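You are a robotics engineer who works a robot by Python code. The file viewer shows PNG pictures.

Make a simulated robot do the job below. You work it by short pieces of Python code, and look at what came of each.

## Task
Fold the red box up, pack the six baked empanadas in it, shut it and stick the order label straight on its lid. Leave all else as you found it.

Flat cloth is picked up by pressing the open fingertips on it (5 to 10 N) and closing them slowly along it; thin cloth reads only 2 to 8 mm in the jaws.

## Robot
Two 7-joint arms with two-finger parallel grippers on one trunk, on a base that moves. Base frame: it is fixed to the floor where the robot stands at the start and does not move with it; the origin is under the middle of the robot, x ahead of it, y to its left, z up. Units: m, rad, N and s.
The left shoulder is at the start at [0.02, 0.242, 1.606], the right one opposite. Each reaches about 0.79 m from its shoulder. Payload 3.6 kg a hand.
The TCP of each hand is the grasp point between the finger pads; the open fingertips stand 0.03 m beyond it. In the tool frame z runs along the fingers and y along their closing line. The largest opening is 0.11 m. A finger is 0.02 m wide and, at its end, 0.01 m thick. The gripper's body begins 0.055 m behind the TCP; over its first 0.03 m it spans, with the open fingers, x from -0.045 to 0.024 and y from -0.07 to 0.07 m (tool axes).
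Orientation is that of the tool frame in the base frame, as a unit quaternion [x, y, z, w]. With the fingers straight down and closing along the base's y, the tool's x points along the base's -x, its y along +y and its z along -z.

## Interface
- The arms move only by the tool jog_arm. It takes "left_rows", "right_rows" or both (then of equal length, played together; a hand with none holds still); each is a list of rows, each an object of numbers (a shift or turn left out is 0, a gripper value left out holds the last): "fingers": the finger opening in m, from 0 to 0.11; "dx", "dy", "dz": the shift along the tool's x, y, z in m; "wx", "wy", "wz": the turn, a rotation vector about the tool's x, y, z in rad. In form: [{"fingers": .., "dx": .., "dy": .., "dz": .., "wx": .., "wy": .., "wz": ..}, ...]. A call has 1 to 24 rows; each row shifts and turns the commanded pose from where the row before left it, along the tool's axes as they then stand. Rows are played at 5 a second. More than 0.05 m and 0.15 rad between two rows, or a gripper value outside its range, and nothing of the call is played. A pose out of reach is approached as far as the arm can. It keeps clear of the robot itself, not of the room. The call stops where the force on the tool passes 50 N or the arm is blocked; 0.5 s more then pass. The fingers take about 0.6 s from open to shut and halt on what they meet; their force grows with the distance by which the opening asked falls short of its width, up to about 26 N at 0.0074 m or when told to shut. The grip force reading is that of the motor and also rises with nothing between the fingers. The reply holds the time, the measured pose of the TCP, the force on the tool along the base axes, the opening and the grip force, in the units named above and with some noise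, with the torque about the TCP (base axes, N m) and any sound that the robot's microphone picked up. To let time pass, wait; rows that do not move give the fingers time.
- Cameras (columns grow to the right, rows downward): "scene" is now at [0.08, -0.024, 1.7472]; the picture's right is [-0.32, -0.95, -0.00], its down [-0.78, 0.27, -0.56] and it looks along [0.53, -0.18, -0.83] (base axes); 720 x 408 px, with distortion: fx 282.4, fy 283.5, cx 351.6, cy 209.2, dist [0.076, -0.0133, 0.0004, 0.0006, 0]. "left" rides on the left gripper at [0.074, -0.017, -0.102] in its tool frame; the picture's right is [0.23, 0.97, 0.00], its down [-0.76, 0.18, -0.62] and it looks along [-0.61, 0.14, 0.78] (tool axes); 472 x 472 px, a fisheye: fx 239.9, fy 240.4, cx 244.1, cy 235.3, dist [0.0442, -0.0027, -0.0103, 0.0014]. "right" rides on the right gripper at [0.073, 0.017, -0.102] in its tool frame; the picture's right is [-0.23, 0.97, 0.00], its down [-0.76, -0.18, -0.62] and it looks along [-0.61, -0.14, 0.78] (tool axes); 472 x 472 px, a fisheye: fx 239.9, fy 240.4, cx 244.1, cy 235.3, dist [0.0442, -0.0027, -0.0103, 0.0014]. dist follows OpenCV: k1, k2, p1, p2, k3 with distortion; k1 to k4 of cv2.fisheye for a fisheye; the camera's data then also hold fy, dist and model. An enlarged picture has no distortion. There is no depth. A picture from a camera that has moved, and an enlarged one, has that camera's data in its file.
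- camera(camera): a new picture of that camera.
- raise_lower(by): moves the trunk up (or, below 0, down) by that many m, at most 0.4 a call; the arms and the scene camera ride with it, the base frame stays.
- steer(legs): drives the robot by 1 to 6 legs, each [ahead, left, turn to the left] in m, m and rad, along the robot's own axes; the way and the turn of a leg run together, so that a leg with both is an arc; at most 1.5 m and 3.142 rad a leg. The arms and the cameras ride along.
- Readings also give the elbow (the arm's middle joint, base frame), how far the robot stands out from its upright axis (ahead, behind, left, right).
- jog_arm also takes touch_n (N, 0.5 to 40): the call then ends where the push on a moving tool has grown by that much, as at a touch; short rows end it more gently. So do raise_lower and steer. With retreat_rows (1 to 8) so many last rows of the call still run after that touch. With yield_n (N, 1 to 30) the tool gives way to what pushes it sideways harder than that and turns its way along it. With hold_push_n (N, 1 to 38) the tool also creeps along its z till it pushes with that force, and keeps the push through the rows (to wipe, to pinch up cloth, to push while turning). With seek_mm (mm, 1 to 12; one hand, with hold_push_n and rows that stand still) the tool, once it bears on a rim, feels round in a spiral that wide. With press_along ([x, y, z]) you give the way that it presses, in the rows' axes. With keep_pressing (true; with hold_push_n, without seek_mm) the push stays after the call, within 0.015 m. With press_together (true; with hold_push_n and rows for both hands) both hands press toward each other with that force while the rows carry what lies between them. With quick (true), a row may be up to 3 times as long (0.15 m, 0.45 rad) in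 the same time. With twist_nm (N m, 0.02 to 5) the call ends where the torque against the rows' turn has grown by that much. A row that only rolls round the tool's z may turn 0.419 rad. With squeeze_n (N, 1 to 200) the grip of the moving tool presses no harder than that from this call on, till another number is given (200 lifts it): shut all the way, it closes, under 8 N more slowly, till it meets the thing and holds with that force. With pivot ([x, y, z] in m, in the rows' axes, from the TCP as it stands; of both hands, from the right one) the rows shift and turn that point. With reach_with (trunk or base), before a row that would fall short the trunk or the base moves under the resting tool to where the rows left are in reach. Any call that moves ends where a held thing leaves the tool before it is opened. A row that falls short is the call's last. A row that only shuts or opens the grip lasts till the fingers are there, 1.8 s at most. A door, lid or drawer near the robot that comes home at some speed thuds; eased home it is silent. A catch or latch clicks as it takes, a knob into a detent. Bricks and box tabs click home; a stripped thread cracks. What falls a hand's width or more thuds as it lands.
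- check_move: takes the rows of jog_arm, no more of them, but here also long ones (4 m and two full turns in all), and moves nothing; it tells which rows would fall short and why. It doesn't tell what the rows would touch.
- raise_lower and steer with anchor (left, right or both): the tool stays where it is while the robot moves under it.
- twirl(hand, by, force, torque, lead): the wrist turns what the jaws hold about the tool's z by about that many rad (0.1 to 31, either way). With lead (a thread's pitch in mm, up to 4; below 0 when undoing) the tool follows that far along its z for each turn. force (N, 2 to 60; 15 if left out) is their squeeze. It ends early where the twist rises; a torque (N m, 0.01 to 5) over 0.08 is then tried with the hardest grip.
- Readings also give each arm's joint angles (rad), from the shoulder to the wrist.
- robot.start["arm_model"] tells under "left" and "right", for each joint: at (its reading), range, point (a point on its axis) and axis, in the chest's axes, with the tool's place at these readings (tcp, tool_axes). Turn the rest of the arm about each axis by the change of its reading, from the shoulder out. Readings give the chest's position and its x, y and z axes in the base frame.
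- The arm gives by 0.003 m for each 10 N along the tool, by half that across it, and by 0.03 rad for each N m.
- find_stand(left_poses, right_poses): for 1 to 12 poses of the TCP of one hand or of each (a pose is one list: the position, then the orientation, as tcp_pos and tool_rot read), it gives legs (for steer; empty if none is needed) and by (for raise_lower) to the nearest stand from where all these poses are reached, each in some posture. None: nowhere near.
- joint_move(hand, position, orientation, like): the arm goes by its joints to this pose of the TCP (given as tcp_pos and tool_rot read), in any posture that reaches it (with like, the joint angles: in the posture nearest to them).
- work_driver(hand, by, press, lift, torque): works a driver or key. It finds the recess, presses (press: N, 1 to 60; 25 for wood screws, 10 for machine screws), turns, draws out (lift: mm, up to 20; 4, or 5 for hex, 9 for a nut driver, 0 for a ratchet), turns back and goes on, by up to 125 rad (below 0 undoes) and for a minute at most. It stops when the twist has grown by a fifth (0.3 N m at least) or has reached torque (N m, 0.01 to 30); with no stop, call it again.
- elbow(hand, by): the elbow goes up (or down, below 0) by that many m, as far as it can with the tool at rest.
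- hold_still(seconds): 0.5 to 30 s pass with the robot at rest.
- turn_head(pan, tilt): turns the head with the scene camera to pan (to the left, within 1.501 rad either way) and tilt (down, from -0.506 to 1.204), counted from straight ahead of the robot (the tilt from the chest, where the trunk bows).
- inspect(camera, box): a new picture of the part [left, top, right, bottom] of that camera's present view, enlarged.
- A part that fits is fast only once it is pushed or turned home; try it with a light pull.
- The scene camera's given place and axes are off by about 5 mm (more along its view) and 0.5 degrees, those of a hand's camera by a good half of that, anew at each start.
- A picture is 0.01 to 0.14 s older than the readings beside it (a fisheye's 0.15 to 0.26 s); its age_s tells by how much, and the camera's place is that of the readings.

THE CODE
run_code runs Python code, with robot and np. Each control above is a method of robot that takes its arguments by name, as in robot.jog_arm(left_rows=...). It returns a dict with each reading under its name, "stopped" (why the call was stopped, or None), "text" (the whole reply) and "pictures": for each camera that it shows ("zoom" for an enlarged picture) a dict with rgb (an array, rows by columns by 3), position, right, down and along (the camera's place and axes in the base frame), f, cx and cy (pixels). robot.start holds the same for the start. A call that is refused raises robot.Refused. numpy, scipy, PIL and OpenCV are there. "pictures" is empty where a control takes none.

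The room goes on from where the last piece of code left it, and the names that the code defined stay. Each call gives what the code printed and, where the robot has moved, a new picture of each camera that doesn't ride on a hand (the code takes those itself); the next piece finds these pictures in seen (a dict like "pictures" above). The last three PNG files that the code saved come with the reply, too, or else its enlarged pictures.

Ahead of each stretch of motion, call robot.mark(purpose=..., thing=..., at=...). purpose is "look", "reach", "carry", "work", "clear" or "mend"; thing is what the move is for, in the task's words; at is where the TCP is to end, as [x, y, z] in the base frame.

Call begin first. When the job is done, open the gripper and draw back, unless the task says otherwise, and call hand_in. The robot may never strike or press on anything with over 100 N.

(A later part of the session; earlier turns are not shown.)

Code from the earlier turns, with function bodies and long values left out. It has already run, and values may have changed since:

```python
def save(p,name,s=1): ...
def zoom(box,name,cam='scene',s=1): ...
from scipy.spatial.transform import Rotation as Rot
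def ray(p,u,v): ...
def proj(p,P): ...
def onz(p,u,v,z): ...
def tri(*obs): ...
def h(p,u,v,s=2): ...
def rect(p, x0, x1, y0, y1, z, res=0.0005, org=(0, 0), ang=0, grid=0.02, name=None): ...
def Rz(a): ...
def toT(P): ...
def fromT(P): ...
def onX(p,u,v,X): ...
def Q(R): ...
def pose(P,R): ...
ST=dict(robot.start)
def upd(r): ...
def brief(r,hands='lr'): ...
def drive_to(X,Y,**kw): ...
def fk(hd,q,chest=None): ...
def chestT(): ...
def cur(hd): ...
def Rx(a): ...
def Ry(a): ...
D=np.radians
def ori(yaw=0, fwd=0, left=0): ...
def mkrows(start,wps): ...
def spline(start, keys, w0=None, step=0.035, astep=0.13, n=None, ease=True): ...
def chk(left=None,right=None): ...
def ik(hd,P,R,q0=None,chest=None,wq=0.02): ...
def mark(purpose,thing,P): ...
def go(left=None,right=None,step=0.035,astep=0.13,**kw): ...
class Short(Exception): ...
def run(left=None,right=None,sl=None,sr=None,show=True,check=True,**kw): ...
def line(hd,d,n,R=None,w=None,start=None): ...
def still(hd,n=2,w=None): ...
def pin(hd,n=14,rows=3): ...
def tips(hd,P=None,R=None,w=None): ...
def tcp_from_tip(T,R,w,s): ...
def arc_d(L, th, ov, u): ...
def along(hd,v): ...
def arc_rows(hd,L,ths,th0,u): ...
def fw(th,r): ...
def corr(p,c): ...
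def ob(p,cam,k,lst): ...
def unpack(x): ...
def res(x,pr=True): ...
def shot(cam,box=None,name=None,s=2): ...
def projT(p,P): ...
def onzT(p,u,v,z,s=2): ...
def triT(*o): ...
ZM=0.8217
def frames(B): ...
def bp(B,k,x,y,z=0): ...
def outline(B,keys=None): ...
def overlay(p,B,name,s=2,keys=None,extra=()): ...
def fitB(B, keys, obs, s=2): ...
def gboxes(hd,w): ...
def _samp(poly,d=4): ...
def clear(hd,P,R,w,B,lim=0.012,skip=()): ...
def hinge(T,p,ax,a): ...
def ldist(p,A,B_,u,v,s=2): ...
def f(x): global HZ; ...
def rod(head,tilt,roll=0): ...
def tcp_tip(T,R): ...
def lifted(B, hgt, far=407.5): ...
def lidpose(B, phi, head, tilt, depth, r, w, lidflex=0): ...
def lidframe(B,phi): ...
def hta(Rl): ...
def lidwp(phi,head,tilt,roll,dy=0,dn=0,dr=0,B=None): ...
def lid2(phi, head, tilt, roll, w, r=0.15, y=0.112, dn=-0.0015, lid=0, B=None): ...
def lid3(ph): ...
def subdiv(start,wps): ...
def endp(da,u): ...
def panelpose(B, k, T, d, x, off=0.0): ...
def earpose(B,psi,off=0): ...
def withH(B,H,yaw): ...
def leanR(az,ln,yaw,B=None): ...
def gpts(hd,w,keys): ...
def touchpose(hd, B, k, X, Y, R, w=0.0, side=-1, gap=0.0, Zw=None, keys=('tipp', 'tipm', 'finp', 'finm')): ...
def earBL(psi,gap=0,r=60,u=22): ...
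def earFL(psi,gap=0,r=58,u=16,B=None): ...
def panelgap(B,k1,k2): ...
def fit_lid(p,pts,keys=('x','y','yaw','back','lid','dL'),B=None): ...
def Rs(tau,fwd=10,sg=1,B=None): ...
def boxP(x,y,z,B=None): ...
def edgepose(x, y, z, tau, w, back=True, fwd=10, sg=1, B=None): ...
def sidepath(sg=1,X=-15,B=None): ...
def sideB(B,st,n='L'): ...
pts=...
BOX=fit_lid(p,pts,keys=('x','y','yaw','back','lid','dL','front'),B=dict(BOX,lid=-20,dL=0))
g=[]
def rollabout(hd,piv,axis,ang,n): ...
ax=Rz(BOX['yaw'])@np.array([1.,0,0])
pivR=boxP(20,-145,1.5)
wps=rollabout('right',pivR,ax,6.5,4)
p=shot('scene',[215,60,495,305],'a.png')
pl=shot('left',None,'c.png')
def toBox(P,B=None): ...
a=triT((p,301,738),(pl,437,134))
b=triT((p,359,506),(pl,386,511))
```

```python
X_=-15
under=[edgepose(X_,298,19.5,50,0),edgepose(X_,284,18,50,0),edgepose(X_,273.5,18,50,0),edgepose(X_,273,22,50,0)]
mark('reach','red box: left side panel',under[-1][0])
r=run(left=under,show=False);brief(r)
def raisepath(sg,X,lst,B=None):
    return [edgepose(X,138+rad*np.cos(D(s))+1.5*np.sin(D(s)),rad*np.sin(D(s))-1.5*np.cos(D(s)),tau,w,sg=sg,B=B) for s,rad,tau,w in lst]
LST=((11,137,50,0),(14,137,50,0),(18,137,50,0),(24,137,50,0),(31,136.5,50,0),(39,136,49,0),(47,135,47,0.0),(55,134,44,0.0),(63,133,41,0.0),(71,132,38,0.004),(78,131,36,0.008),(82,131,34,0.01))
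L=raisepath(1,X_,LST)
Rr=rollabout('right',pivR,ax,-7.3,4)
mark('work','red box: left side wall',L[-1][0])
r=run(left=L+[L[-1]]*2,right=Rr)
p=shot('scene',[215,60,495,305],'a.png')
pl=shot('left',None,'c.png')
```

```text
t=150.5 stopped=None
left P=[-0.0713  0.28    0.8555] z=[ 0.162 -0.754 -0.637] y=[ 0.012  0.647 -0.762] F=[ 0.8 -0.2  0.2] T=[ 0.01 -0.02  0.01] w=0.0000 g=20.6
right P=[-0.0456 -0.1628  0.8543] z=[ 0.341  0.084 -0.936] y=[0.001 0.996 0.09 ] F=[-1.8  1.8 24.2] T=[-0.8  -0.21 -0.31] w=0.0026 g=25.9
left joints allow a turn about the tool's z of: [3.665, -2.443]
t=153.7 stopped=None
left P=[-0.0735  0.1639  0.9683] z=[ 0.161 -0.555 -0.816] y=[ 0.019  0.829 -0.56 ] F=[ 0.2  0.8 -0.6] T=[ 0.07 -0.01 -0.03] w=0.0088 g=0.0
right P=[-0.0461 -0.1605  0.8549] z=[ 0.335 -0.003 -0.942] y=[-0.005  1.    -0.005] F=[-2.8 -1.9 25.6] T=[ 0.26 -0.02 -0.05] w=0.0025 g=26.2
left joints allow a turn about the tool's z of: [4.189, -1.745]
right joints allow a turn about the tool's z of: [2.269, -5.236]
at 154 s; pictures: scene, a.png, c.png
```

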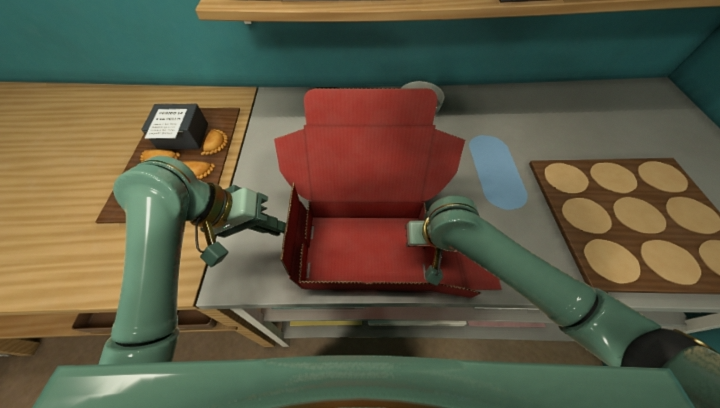

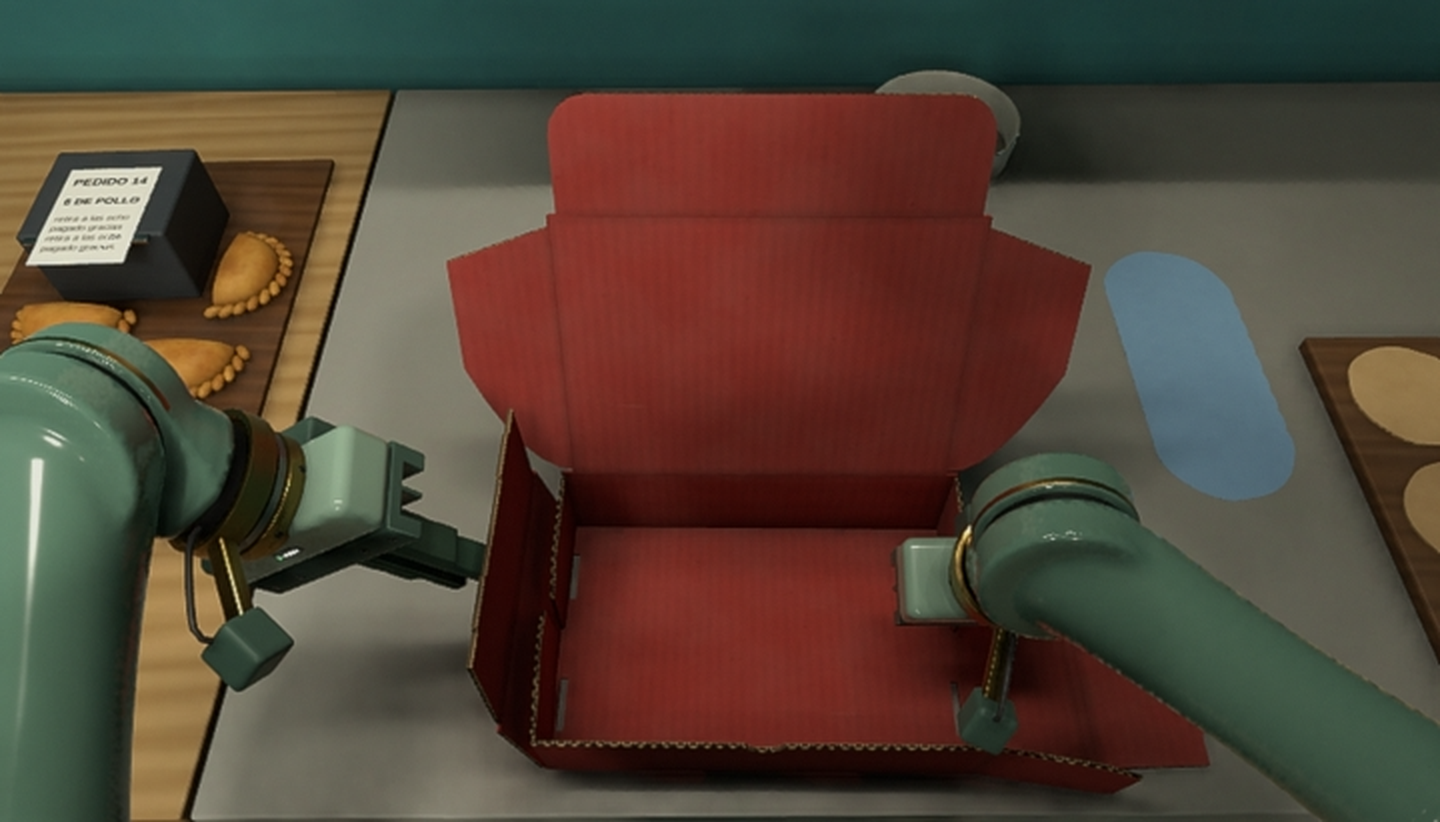

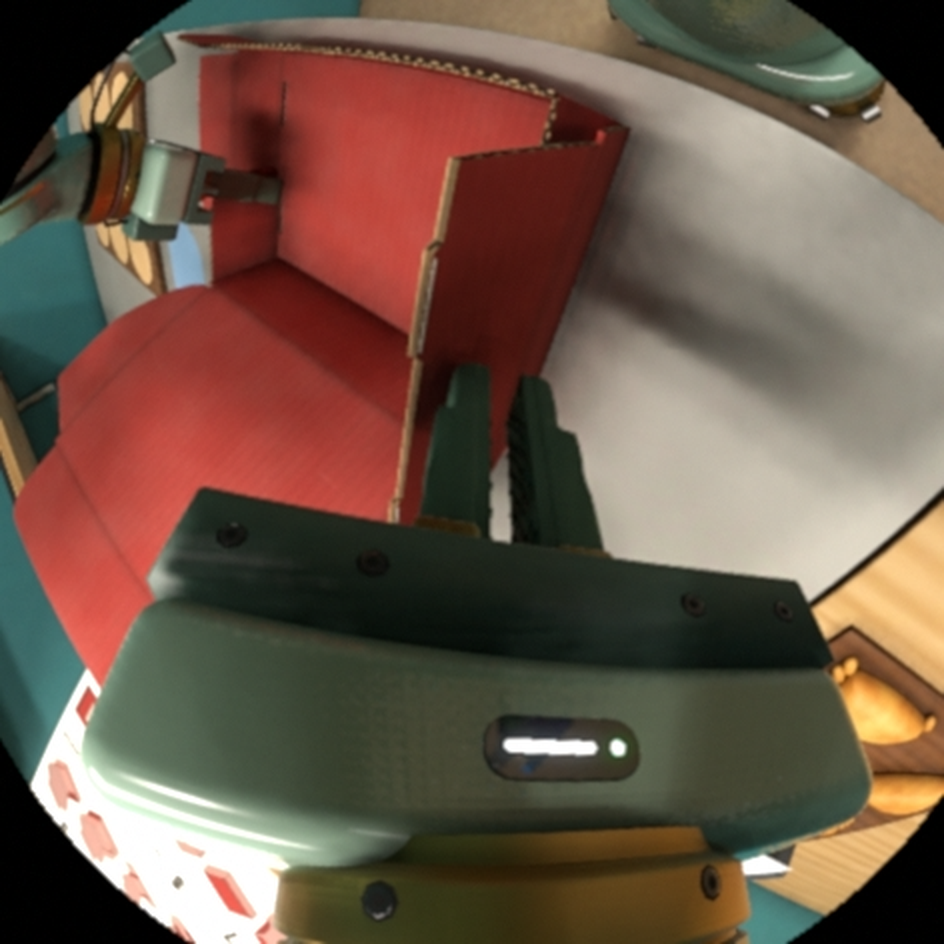

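```python
obs=[(p,'dL',312.5,190,0,446,264),(p,'dR',312.5,-190,0,1091,266),(p,'eBR',161.5,-135,0,957,475),(p,'eBL',161.5,135,0,564,474),(p,'t2R',-85.4,-288.6,1.5,1210,766),(p,'front',-163.3,135,0,535,742),
(p,'t2L',-85.4,288.6,0,471,669),(p,'t2L',85.4,288.6,0,511,411),(p,'sL',-92.5,211.3,0,499,730),
(p,'base',65,131.3,1.5,577,556),(p,'base',-65,131.3,1.5,560,729),
(pl,'t2L',-85.4,288.6,0,453,158),(pl,'sL',-92.5,211.3,0,606,130),(pl,'sL',-92.5,138,-1.5,629,128),(pl,'front',-163.3,135,0,553,95)]
B2=fitB(dict(BOX,sL=78,t1L=5,t2L=5,front=83),['x','y','yaw','back','lid','front','sL','t1L'],obs)
overlay(p,B2,'b.png');overlay(pl,B2,'c.png')
P,R=cur('left');Bq=P+R@np.array([0,-(ST['left_width']/2+0.01),0.03]);print(toBox(Bq,B2), np.round((np.linalg.inv(frames(B2)['t2L'])@np.r_[Bq,1])[:3]*1000,1))
```

```text
{'x': -0.0596, 'y': -0.0244, 'yaw': -0.0091, 'back': 88.8712, 'lid': -19.9093, 'front': 83.3356, 'sL': 75.8025, 't1L': 9.2257} res [ 1.   0.9 -0.3 -0.2  0.7 -0.2  0.2 -0.3  0.4 -1.2 -0.   1.6  1.3  1.3  0.5  0.1  0.8  2.4  0.8  0.6  1.4  0.3  0.9  0.  -0.7  1.9  1.8  0.5  1.1  1.5]
[-10.8 159.6 130.2] [-10.8 270.4  -3.1]
at 154 s; pictures: b.png, c.png
```

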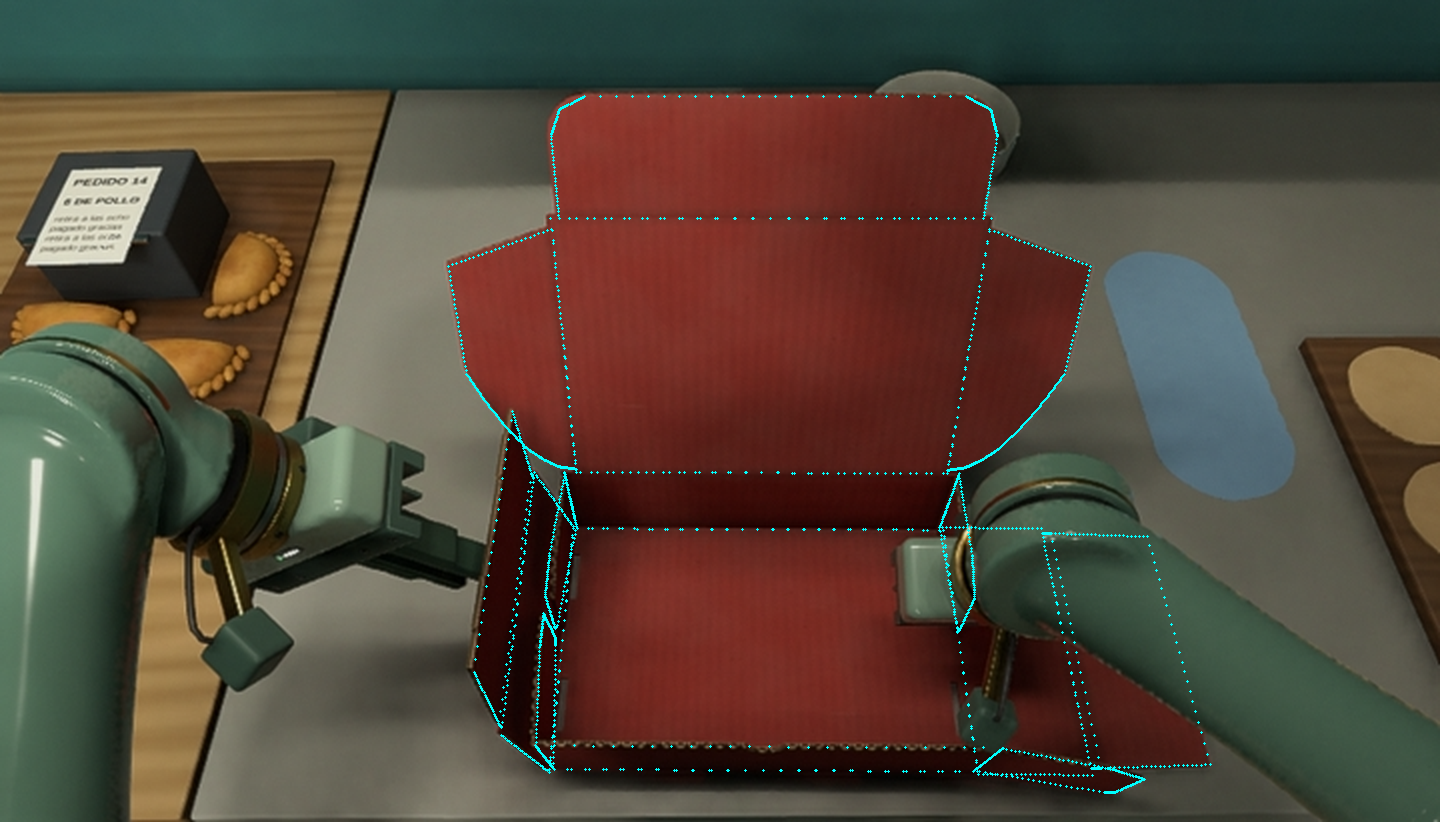

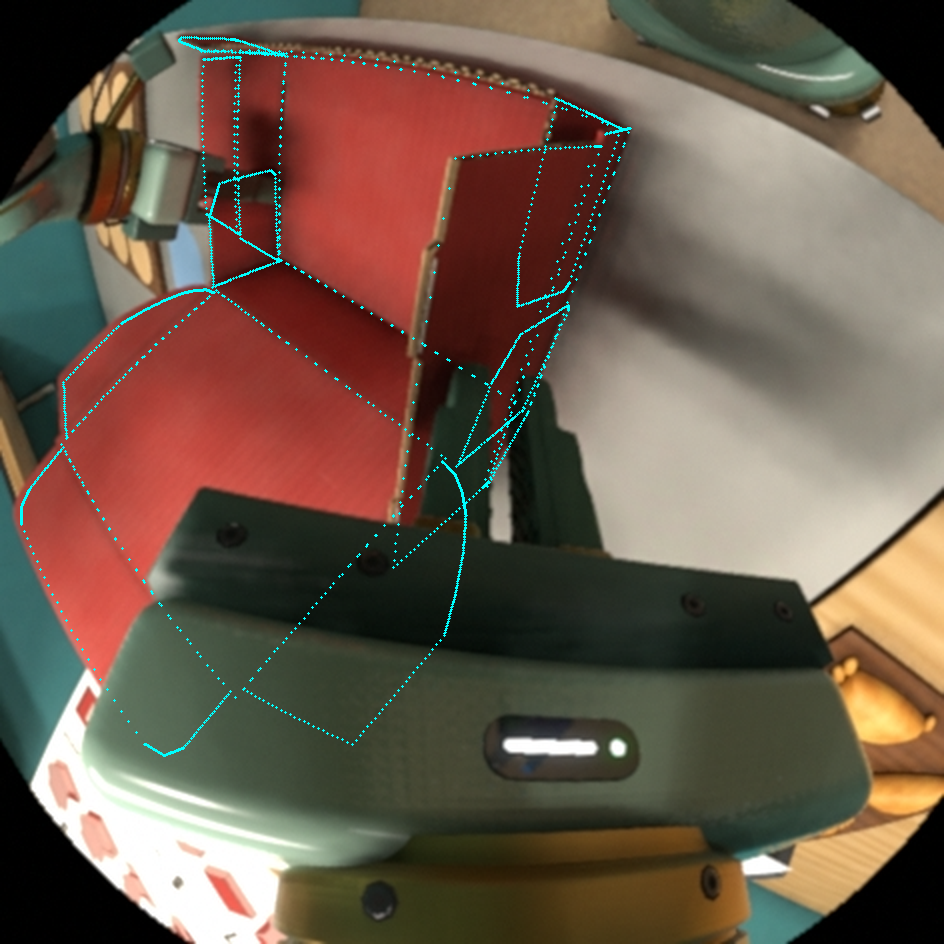

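```python
BOX=dict(B2,y=B2['y']+0.0005)
def rollpt(phi,d2,k=0.5):
    a=D(phi*k);f=D(phi)
    return 138-6.5*np.sin(a)-d2*np.sin(f)+1.5*np.cos(f),73.3+6.5*np.cos(a)+d2*np.cos(f)+1.5*np.sin(f)
X_=-13
L=[edgepose(X_,150,131.5,32,0.013),edgepose(X_,138,132,29,0.018)]
for phi,d,tau,w in ((14,53,25,0.024),(26,53.5,20,0.031),(38,54,15,0.038),(50,54.5,10,0.045),(62,55,6,0.052),(74,55.5,2,0.058),(86,56,0,0.063)):
    L.append(edgepose(X_,*rollpt(phi,d),tau,w))
y,z=rollpt(98,46.5);L.append(edgepose(X_,y,z,0,(150-y)/1000,back=False))
for a in L: print(a[0],round(a[2],4))
mark('work','red box: left inner wall',L[-1][0])
r=run(left=L+[L[-1]]*2)
p=shot('scene',[215,60,495,305],'a.png')
pl=shot('left',None,'c.png')
```

```text
[-0.0761  0.1559  0.9695] 0.013
[-0.0762  0.1452  0.9703] 0.018
[-0.0763  0.1345  0.9707] 0.024
[-0.0764  0.1247  0.9691] 0.031
[-0.0765  0.1157  0.9657] 0.038
[-0.0766  0.1078  0.9605] 0.045
[-0.0766  0.1019  0.9533] 0.052
[-0.0767  0.0974  0.9451] 0.058
[-0.0767  0.0955  0.9347] 0.063
[-0.0767  0.0947  0.9238] 0.0632
t=156.2 stopped=None
left P=[-0.0765  0.0945  0.9242] z=[ 0.17  -0.003 -0.985] y=[ 0.004  1.    -0.002] F=[0.3 0.2 2.6] T=[-0.06 -0.02  0.03] w=0.0637 g=0.0
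right P=[-0.0461 -0.1605  0.8549] z=[ 0.335 -0.003 -0.942] y=[-0.005  1.    -0.005] F=[-3.5 -1.1 25.9] T=[ 0.24 -0.06 -0.1 ] w=0.0026 g=25.5
left joints allow a turn about the tool's z of: [5.061, -1.396]
at 156 s; pictures: scene, a.png, c.png
```

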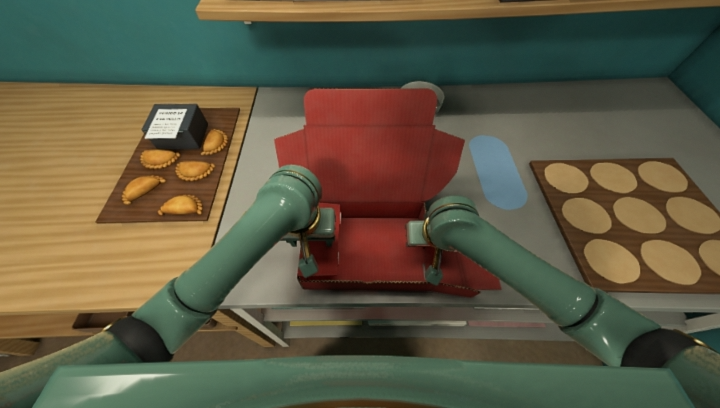

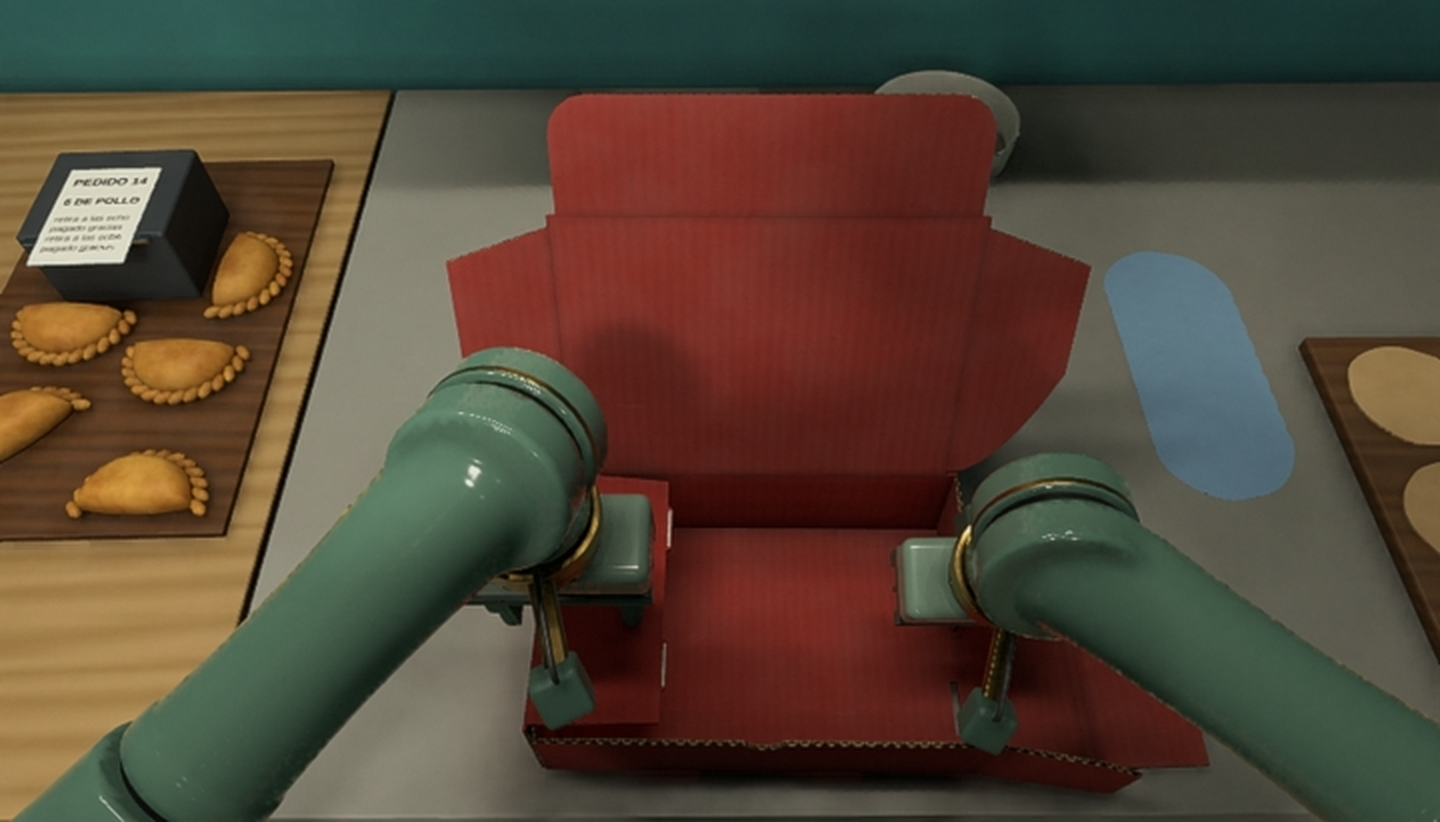

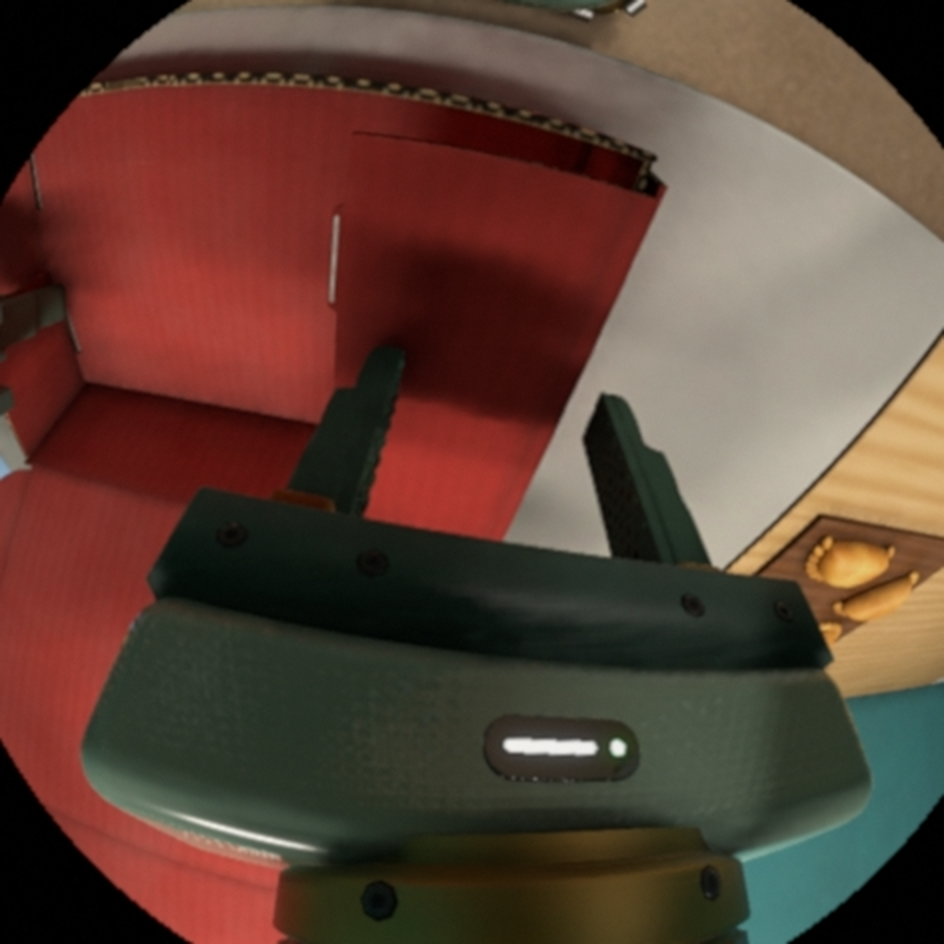

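```python
obs=[(p,'dL',312.5,190,0,446,264),(p,'dR',312.5,-190,0,1091,266),(p,'eBR',161.5,-135,0,957,475),(p,'t2R',-85.4,-288.6,1.5,1210,766),(p,'front',-163.3,135,0,535,740),
(p,'t2L',-85.4,288.6,-1.5,659,722),(p,'t2L',85.4,288.6,-1.5,669,482),(p,'sL',-92.5,211.3,-1.5,523,727),
(pl,'t2L',-85.4,288.6,-1.5,353,132),(pl,'sL',-92.5,211.3,-1.5,666,187),(pl,'front',-163.3,135,0,653,158)]
B2=fitB(dict(BOX,sL=89,t1L=50,t2L=48),['x','y','yaw','front','sL','t1L','t2L'],obs)
overlay(pl,B2,'c.png')
A_=tips('left')[1];print(toBox(A_,B2), np.round((np.linalg.inv(frames(B2)['t2L'])@np.r_[A_,1])[:3]*1000,1),toBox(tips('left')[0],B2))
```

```text
{'x': -0.0596, 'y': -0.0243, 'yaw': -0.0118, 'front': 84.1895, 'sL': 89.118, 't1L': 69.4261, 't2L': 27.1429} res [ 1.2  0.7 -0.2  0.1  0.7 -0.1  0.2 -0.7 -0.3  1.3  0.8  0.9  0.4  0.   1.2  2.9  0.3  1.4  0.5  0.3  0.4  0.8]
[-13.   86.7  73. ] [-13.  264.2  -1.9] [-13.5 150.4  72.9]
at 156 s; pictures: c.png
```

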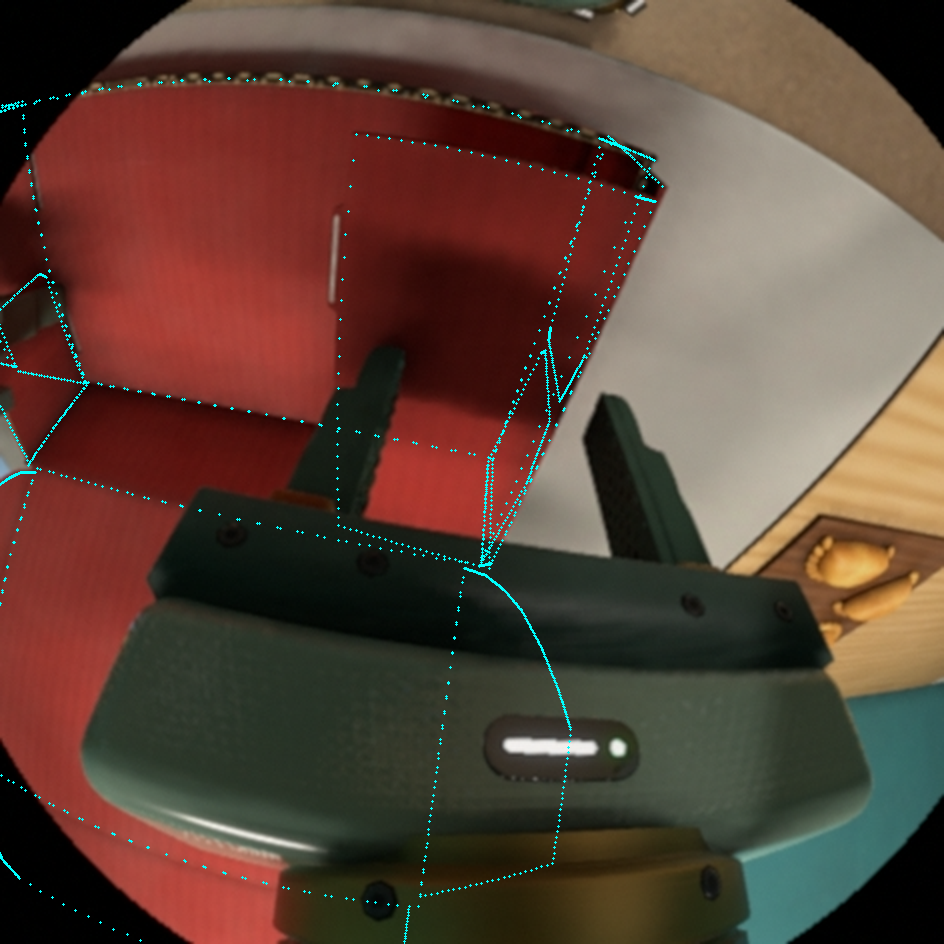

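```python
BOX=dict(B2,y=B2['y']+0.0004)
def downpath(sg,X,lst,B=None):
    out=[]
    for phi,d,yo in lst:
        y=131.6-d*np.sin(D(phi))+1.5*np.cos(D(phi));z=74.5+d*np.cos(D(phi))+1.5*np.sin(D(phi))
        out.append(edgepose(X,y,z,0,(yo-y)/1000,back=False,sg=sg,B=B))
    return out
DL=((104,46.5,147),(113,46.5,143.5),(122,46.5,141.5),(131,46.5,140.6),(140,46.5,140.3),(148,46.5,140),(156,46.7,139.8),(163,47,139.6),(169,47.3,139.5),(174,47.6,139.5),(178,48,139.5))
L=downpath(1,X_,DL)
Pe=boxP(X_,134.75,26)-0.03*Rs(0)[:,2]
L+=[(Pe,Rs(0),0.006),(Pe,Rs(0),0.0),(Pe,Rs(0),0.0)]
for a in L: print(a[0],round(a[2],4))
mark('work','red box: left inner wall',L[-1][0])
r=run(left=L)
p=shot('scene',[215,60,495,305],'a.png')
pl=shot('left',None,'c.png')
pr=shot('right',None,'b.png')
```

```text
[-0.0764  0.0929  0.916 ] 0.0609
[-0.0764  0.0922  0.909 ] 0.0553
[-0.0764  0.0927  0.9024] 0.0501
[-0.0764  0.0944  0.8964] 0.0451
[-0.0764  0.0967  0.8911] 0.0397
[-0.0763  0.0992  0.8871] 0.0343
[-0.0763  0.1018  0.8837] 0.0286
[-0.0763  0.1043  0.8812] 0.0232
[-0.0762  0.1066  0.8796] 0.0184
[-0.0762  0.1086  0.8786] 0.0144
[-0.0762  0.1103  0.8778] 0.0111
[-0.0762  0.1111  0.8772] 0.006
[-0.0762  0.1111  0.8772] 0.0
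[-0.0762  0.1111  0.8772] 0.0
t=159.1 stopped=None
left P=[-0.0761  0.1063  0.8842] z=[ 0.18  -0.025 -0.983] y=[ 0.016  1.    -0.022] F=[-0.4 -9.1 18.7] T=[-0.57  0.04  0.17] w=0.0204 g=24.4
right P=[-0.0461 -0.1608  0.8549] z=[ 0.335 -0.002 -0.942] y=[-0.003  1.    -0.003] F=[ 0.4  0.8 24.3] T=[ 0.23 -0.   -0.14] w=0.0026 g=25.7
left joints allow a turn about the tool's z of: [4.887, -1.745]
at 159 s; pictures: scene, a.png, c.png, b.png
```

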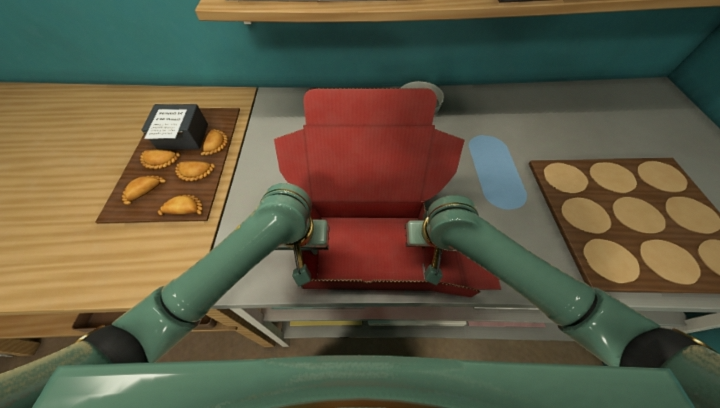

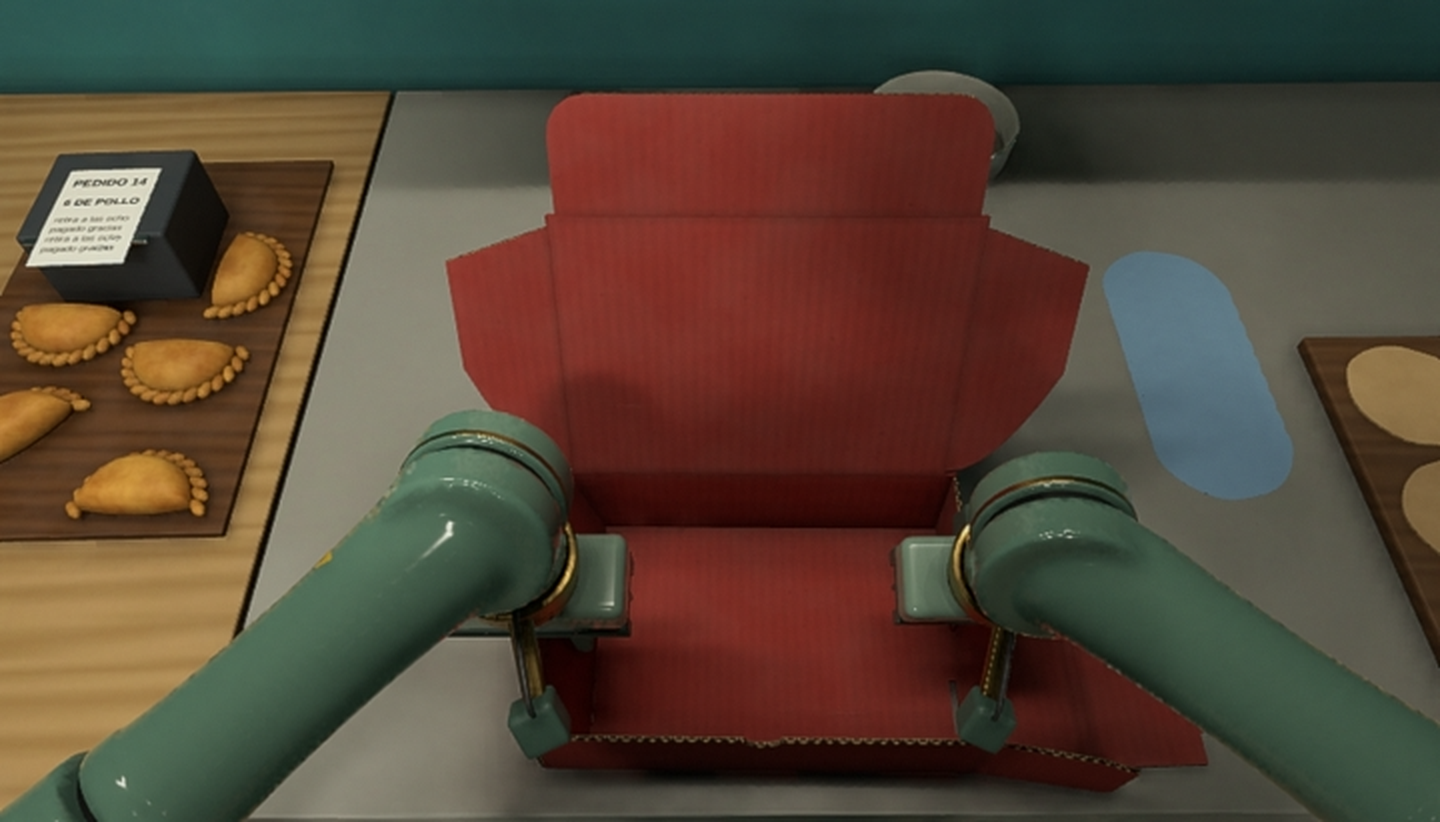

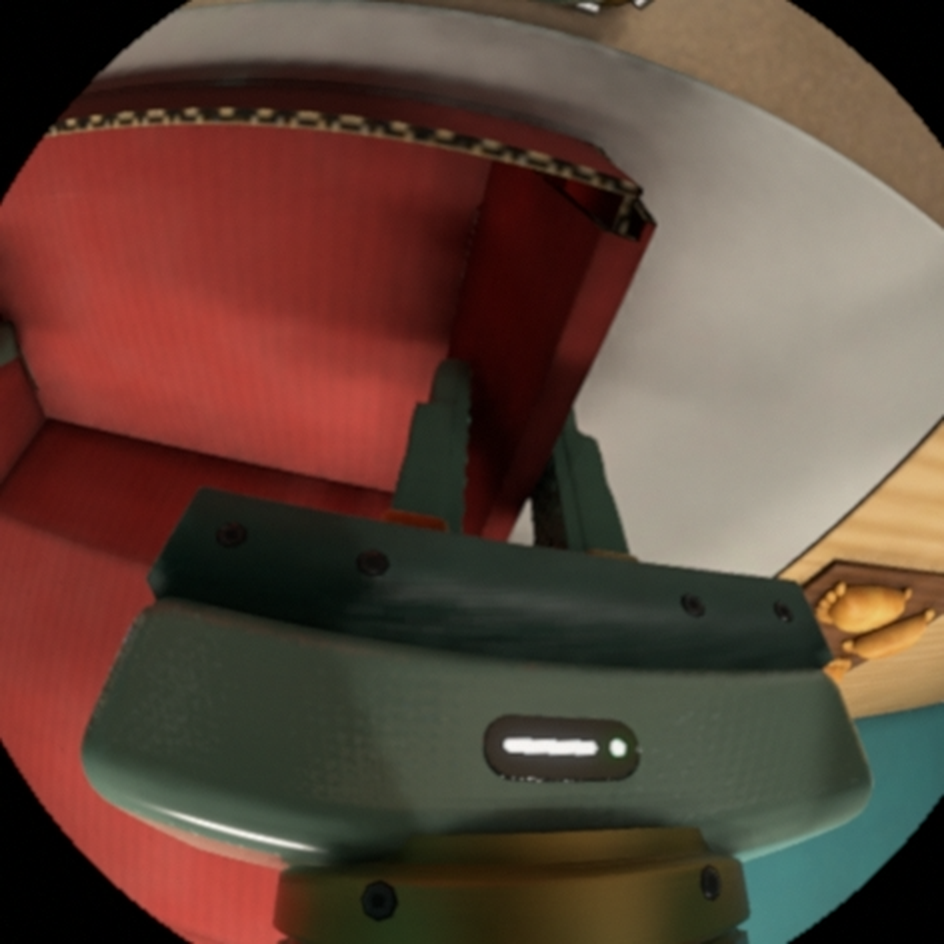

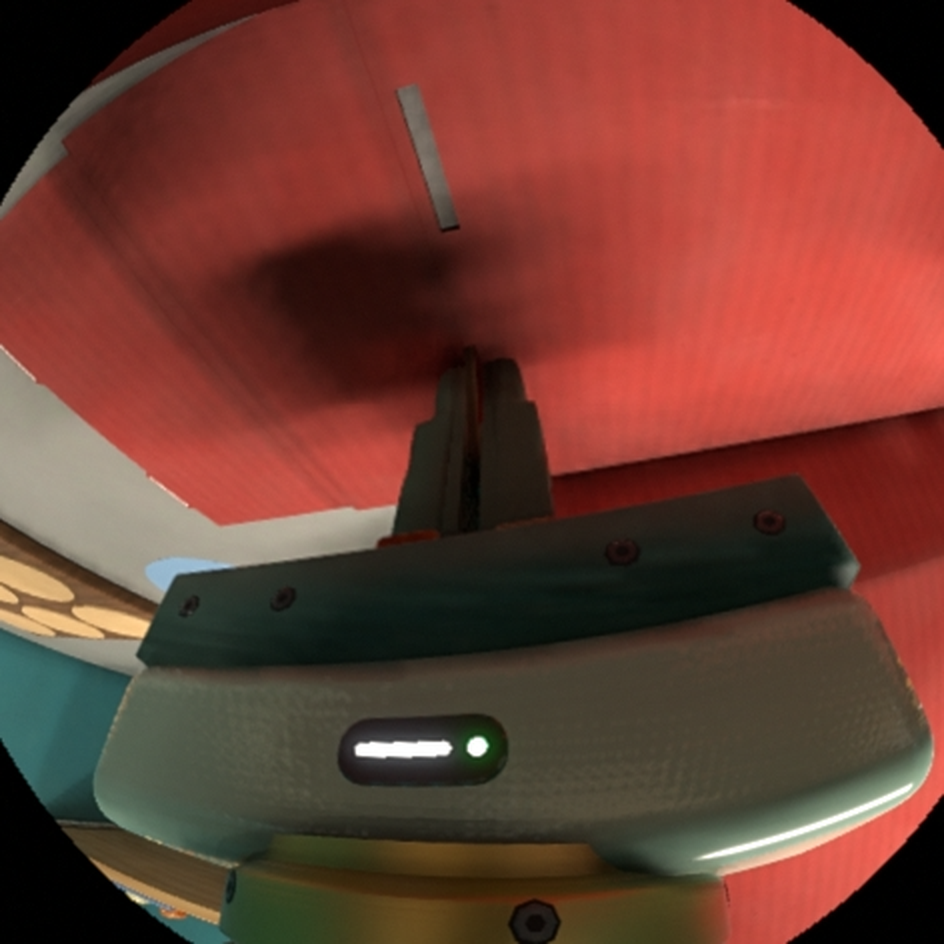

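```python
mark('work','red box: left inner wall',Pe+np.array([0,0,0.008]))
r=run(left=line('left',[0,0,0.008],4)+[(cur('left')[0]+np.array([0,0,0.008]),cur('left')[1])]*3)
pl=shot('left',None,'c.png')
```

```text
t=160.6 stopped=None
left P=[-0.076   0.1076  0.884 ] z=[ 0.172 -0.023 -0.985] y=[ 0.01   1.    -0.021] F=[ 2.9 -9.7 -1.2] T=[-0.72 -0.09  0.12] w=0.0196 g=22.3
right P=[-0.046  -0.1605  0.8549] z=[ 0.332  0.    -0.943] y=[-0.006  1.    -0.002] F=[-2.3 -0.5 25.2] T=[ 0.27 -0.23 -0.09] w=0.0026 g=26.1
left joints allow a turn about the tool's z of: [4.887, -1.745]
at 161 s; pictures: scene, c.png
```

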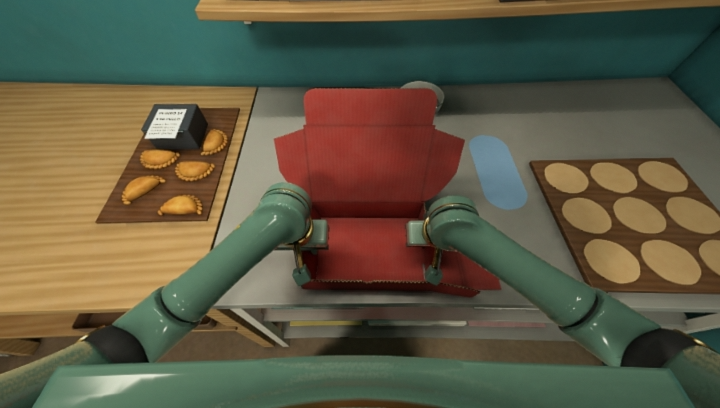

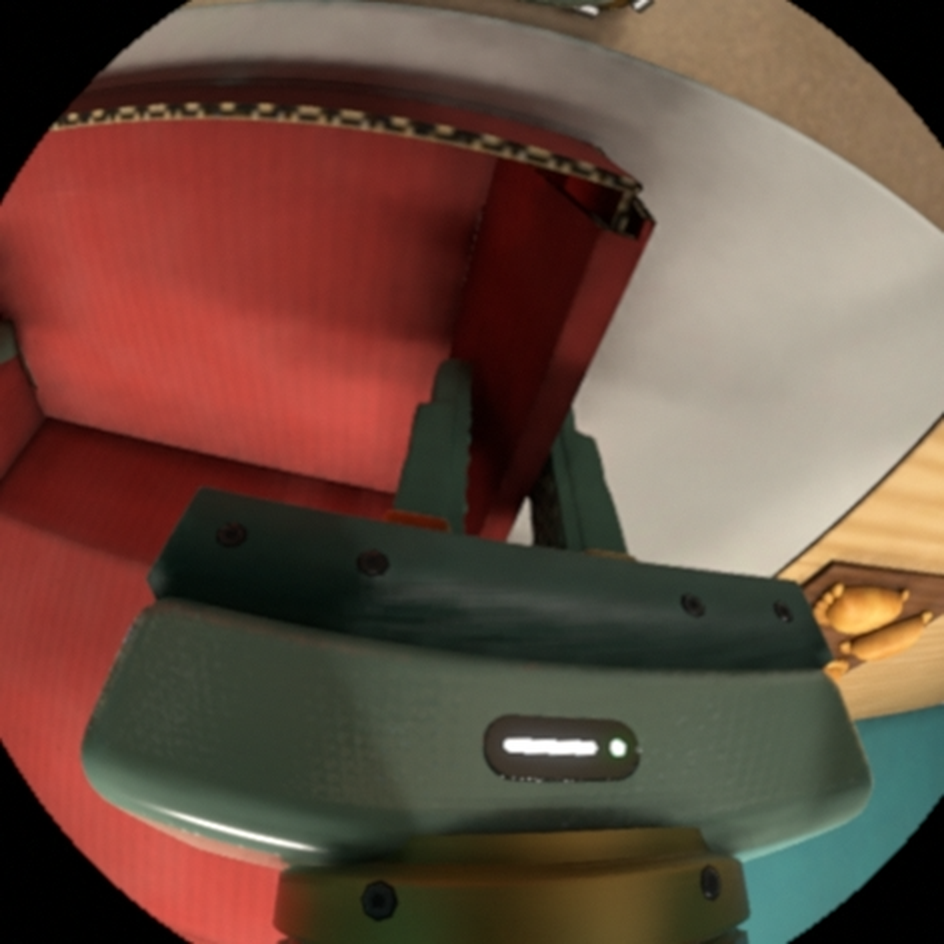

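```python
pz=shot('left',[220,60,350,190],'a.png')
ps=shot('scene',[290,245,360,295],'b.png')
print(pz['rgb'].shape,ps['rgb'].shape)
```

```text
(472, 472, 3) (411, 720, 3)
at 161 s; pictures: a.png, b.png
```

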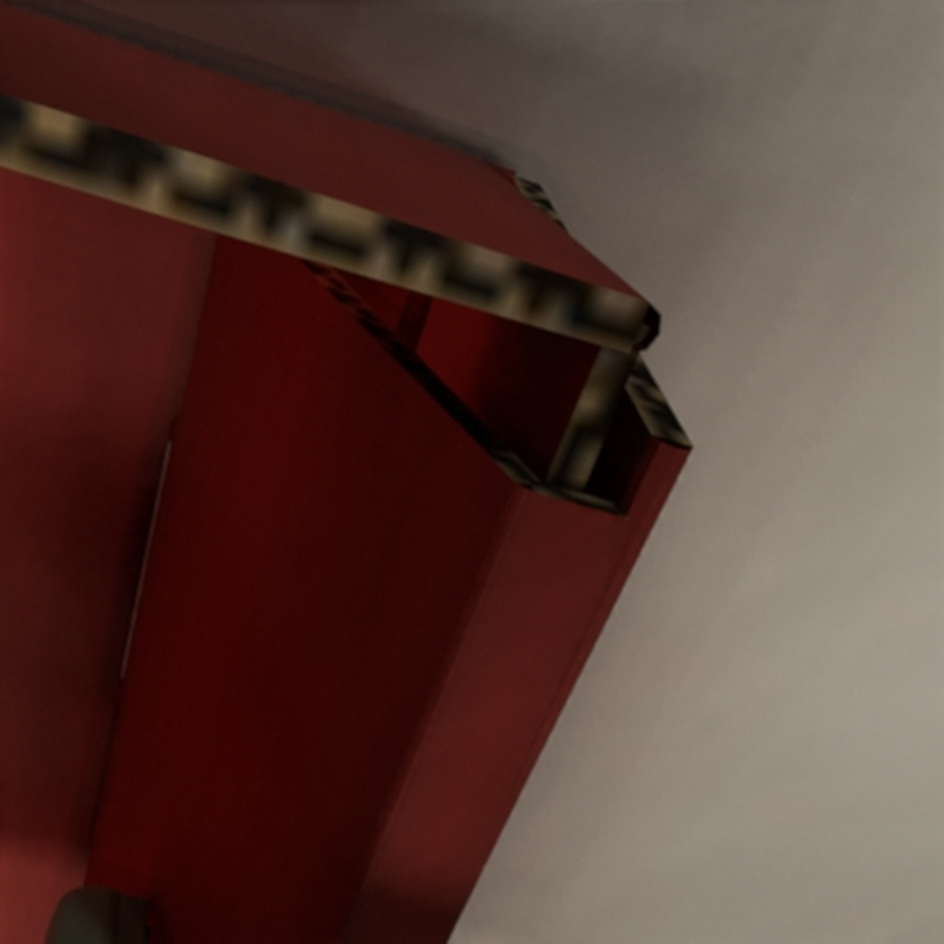

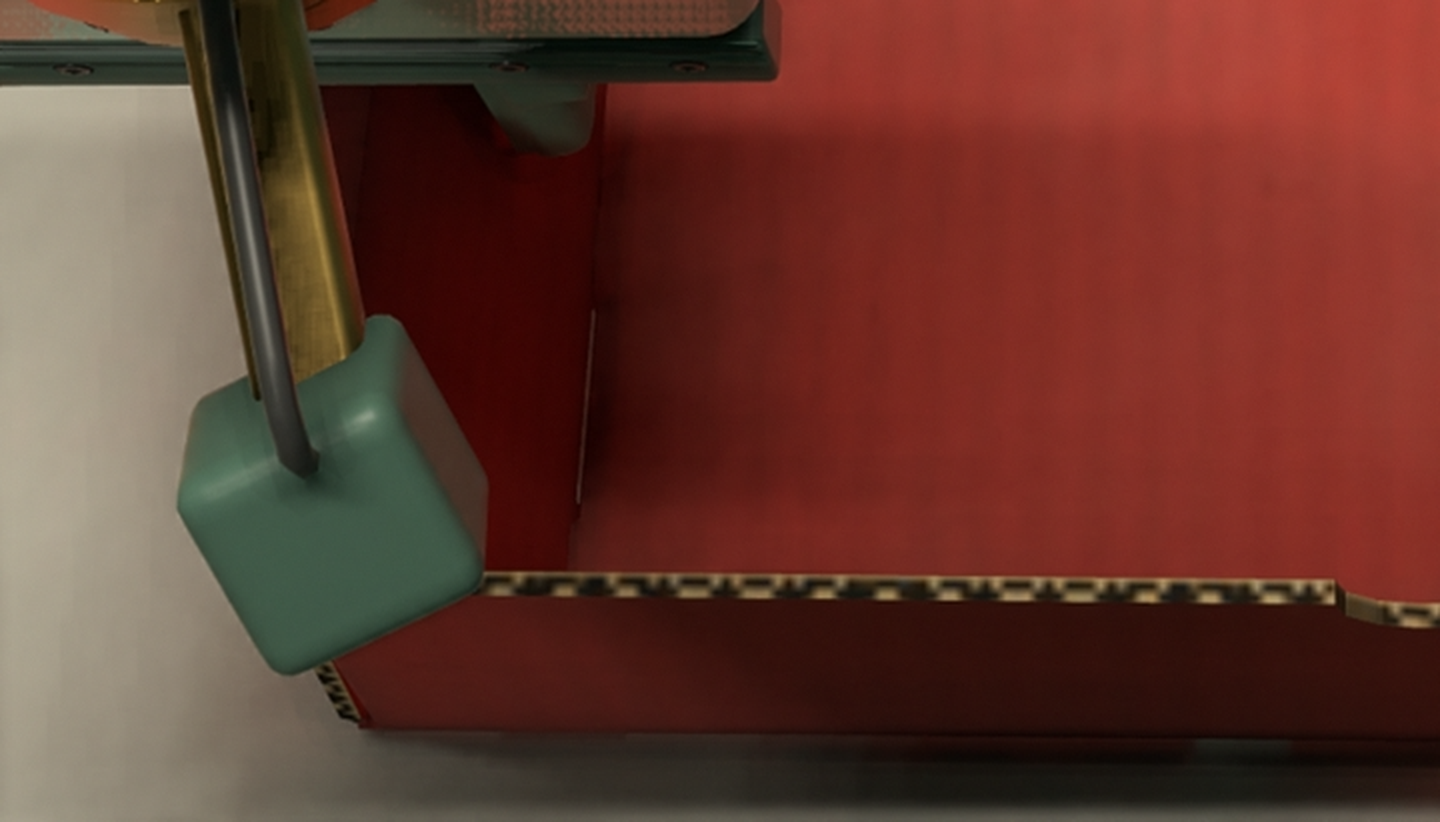

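```python
for uv in ((571,550),(603,130),(594,312),(580,503)):
    print(toBox(onzT(ps,*uv,0.8238)))
for uv in ((214,245),(90,850),(169,443),(123,675)):
    print('l',toBox(onzT(pz,*uv,0.8238)))
def onX(p,u,v,xb,B=None):
    B=B or BOX
    a=toBox(onzT(p,u,v,0.80),B);b=toBox(onzT(p,u,v,0.90),B);t=(xb-a[0])/(b[0]-a[0]);return np.round(a+t*(b-a),1)
print('outer top',onX(pz,692,447,-92.5),onX(pz,657,437,-92.5))
print('strip',onX(pz,624,517,-88),onX(pz,522,487,-88),onX(pz,498,457,-88),onX(pz,530,480,-88))
print('inner edge',onX(pz,310,267,-86.3),onX(pz,405,355,-87))
print([toBox(t) for t in tips('left')])
overlay(pz,dict(BOX,sL=90,t1L=90,t2L=74),'a.png')
```

```text
[-67.9 112.8   2.1]
[ -6.7 113.    2.1]
[-34.  112.2   2.1]
[-61.4 112.1   2.1]
l [-81.1 111.8   2.1]
l [ -8.3 111.7   2.1]
l [-62.4 111.3   2.1]
l [-34.9 111.4   2.1]
outer top [-92.5 142.2  70.4] [-92.5 139.9  70.4]
strip [-88.  140.1  70.8] [-88.  133.3  70.5] [-88.  132.1  66.2] [-88. 134.  69.]
inner edge [-86.3 120.1  24.6] [-87.  127.3  45.4]
[array([-12.9, 140.5,  32.5]), array([-12.8, 120.9,  33. ])]
at 161 s; pictures: a.png
```

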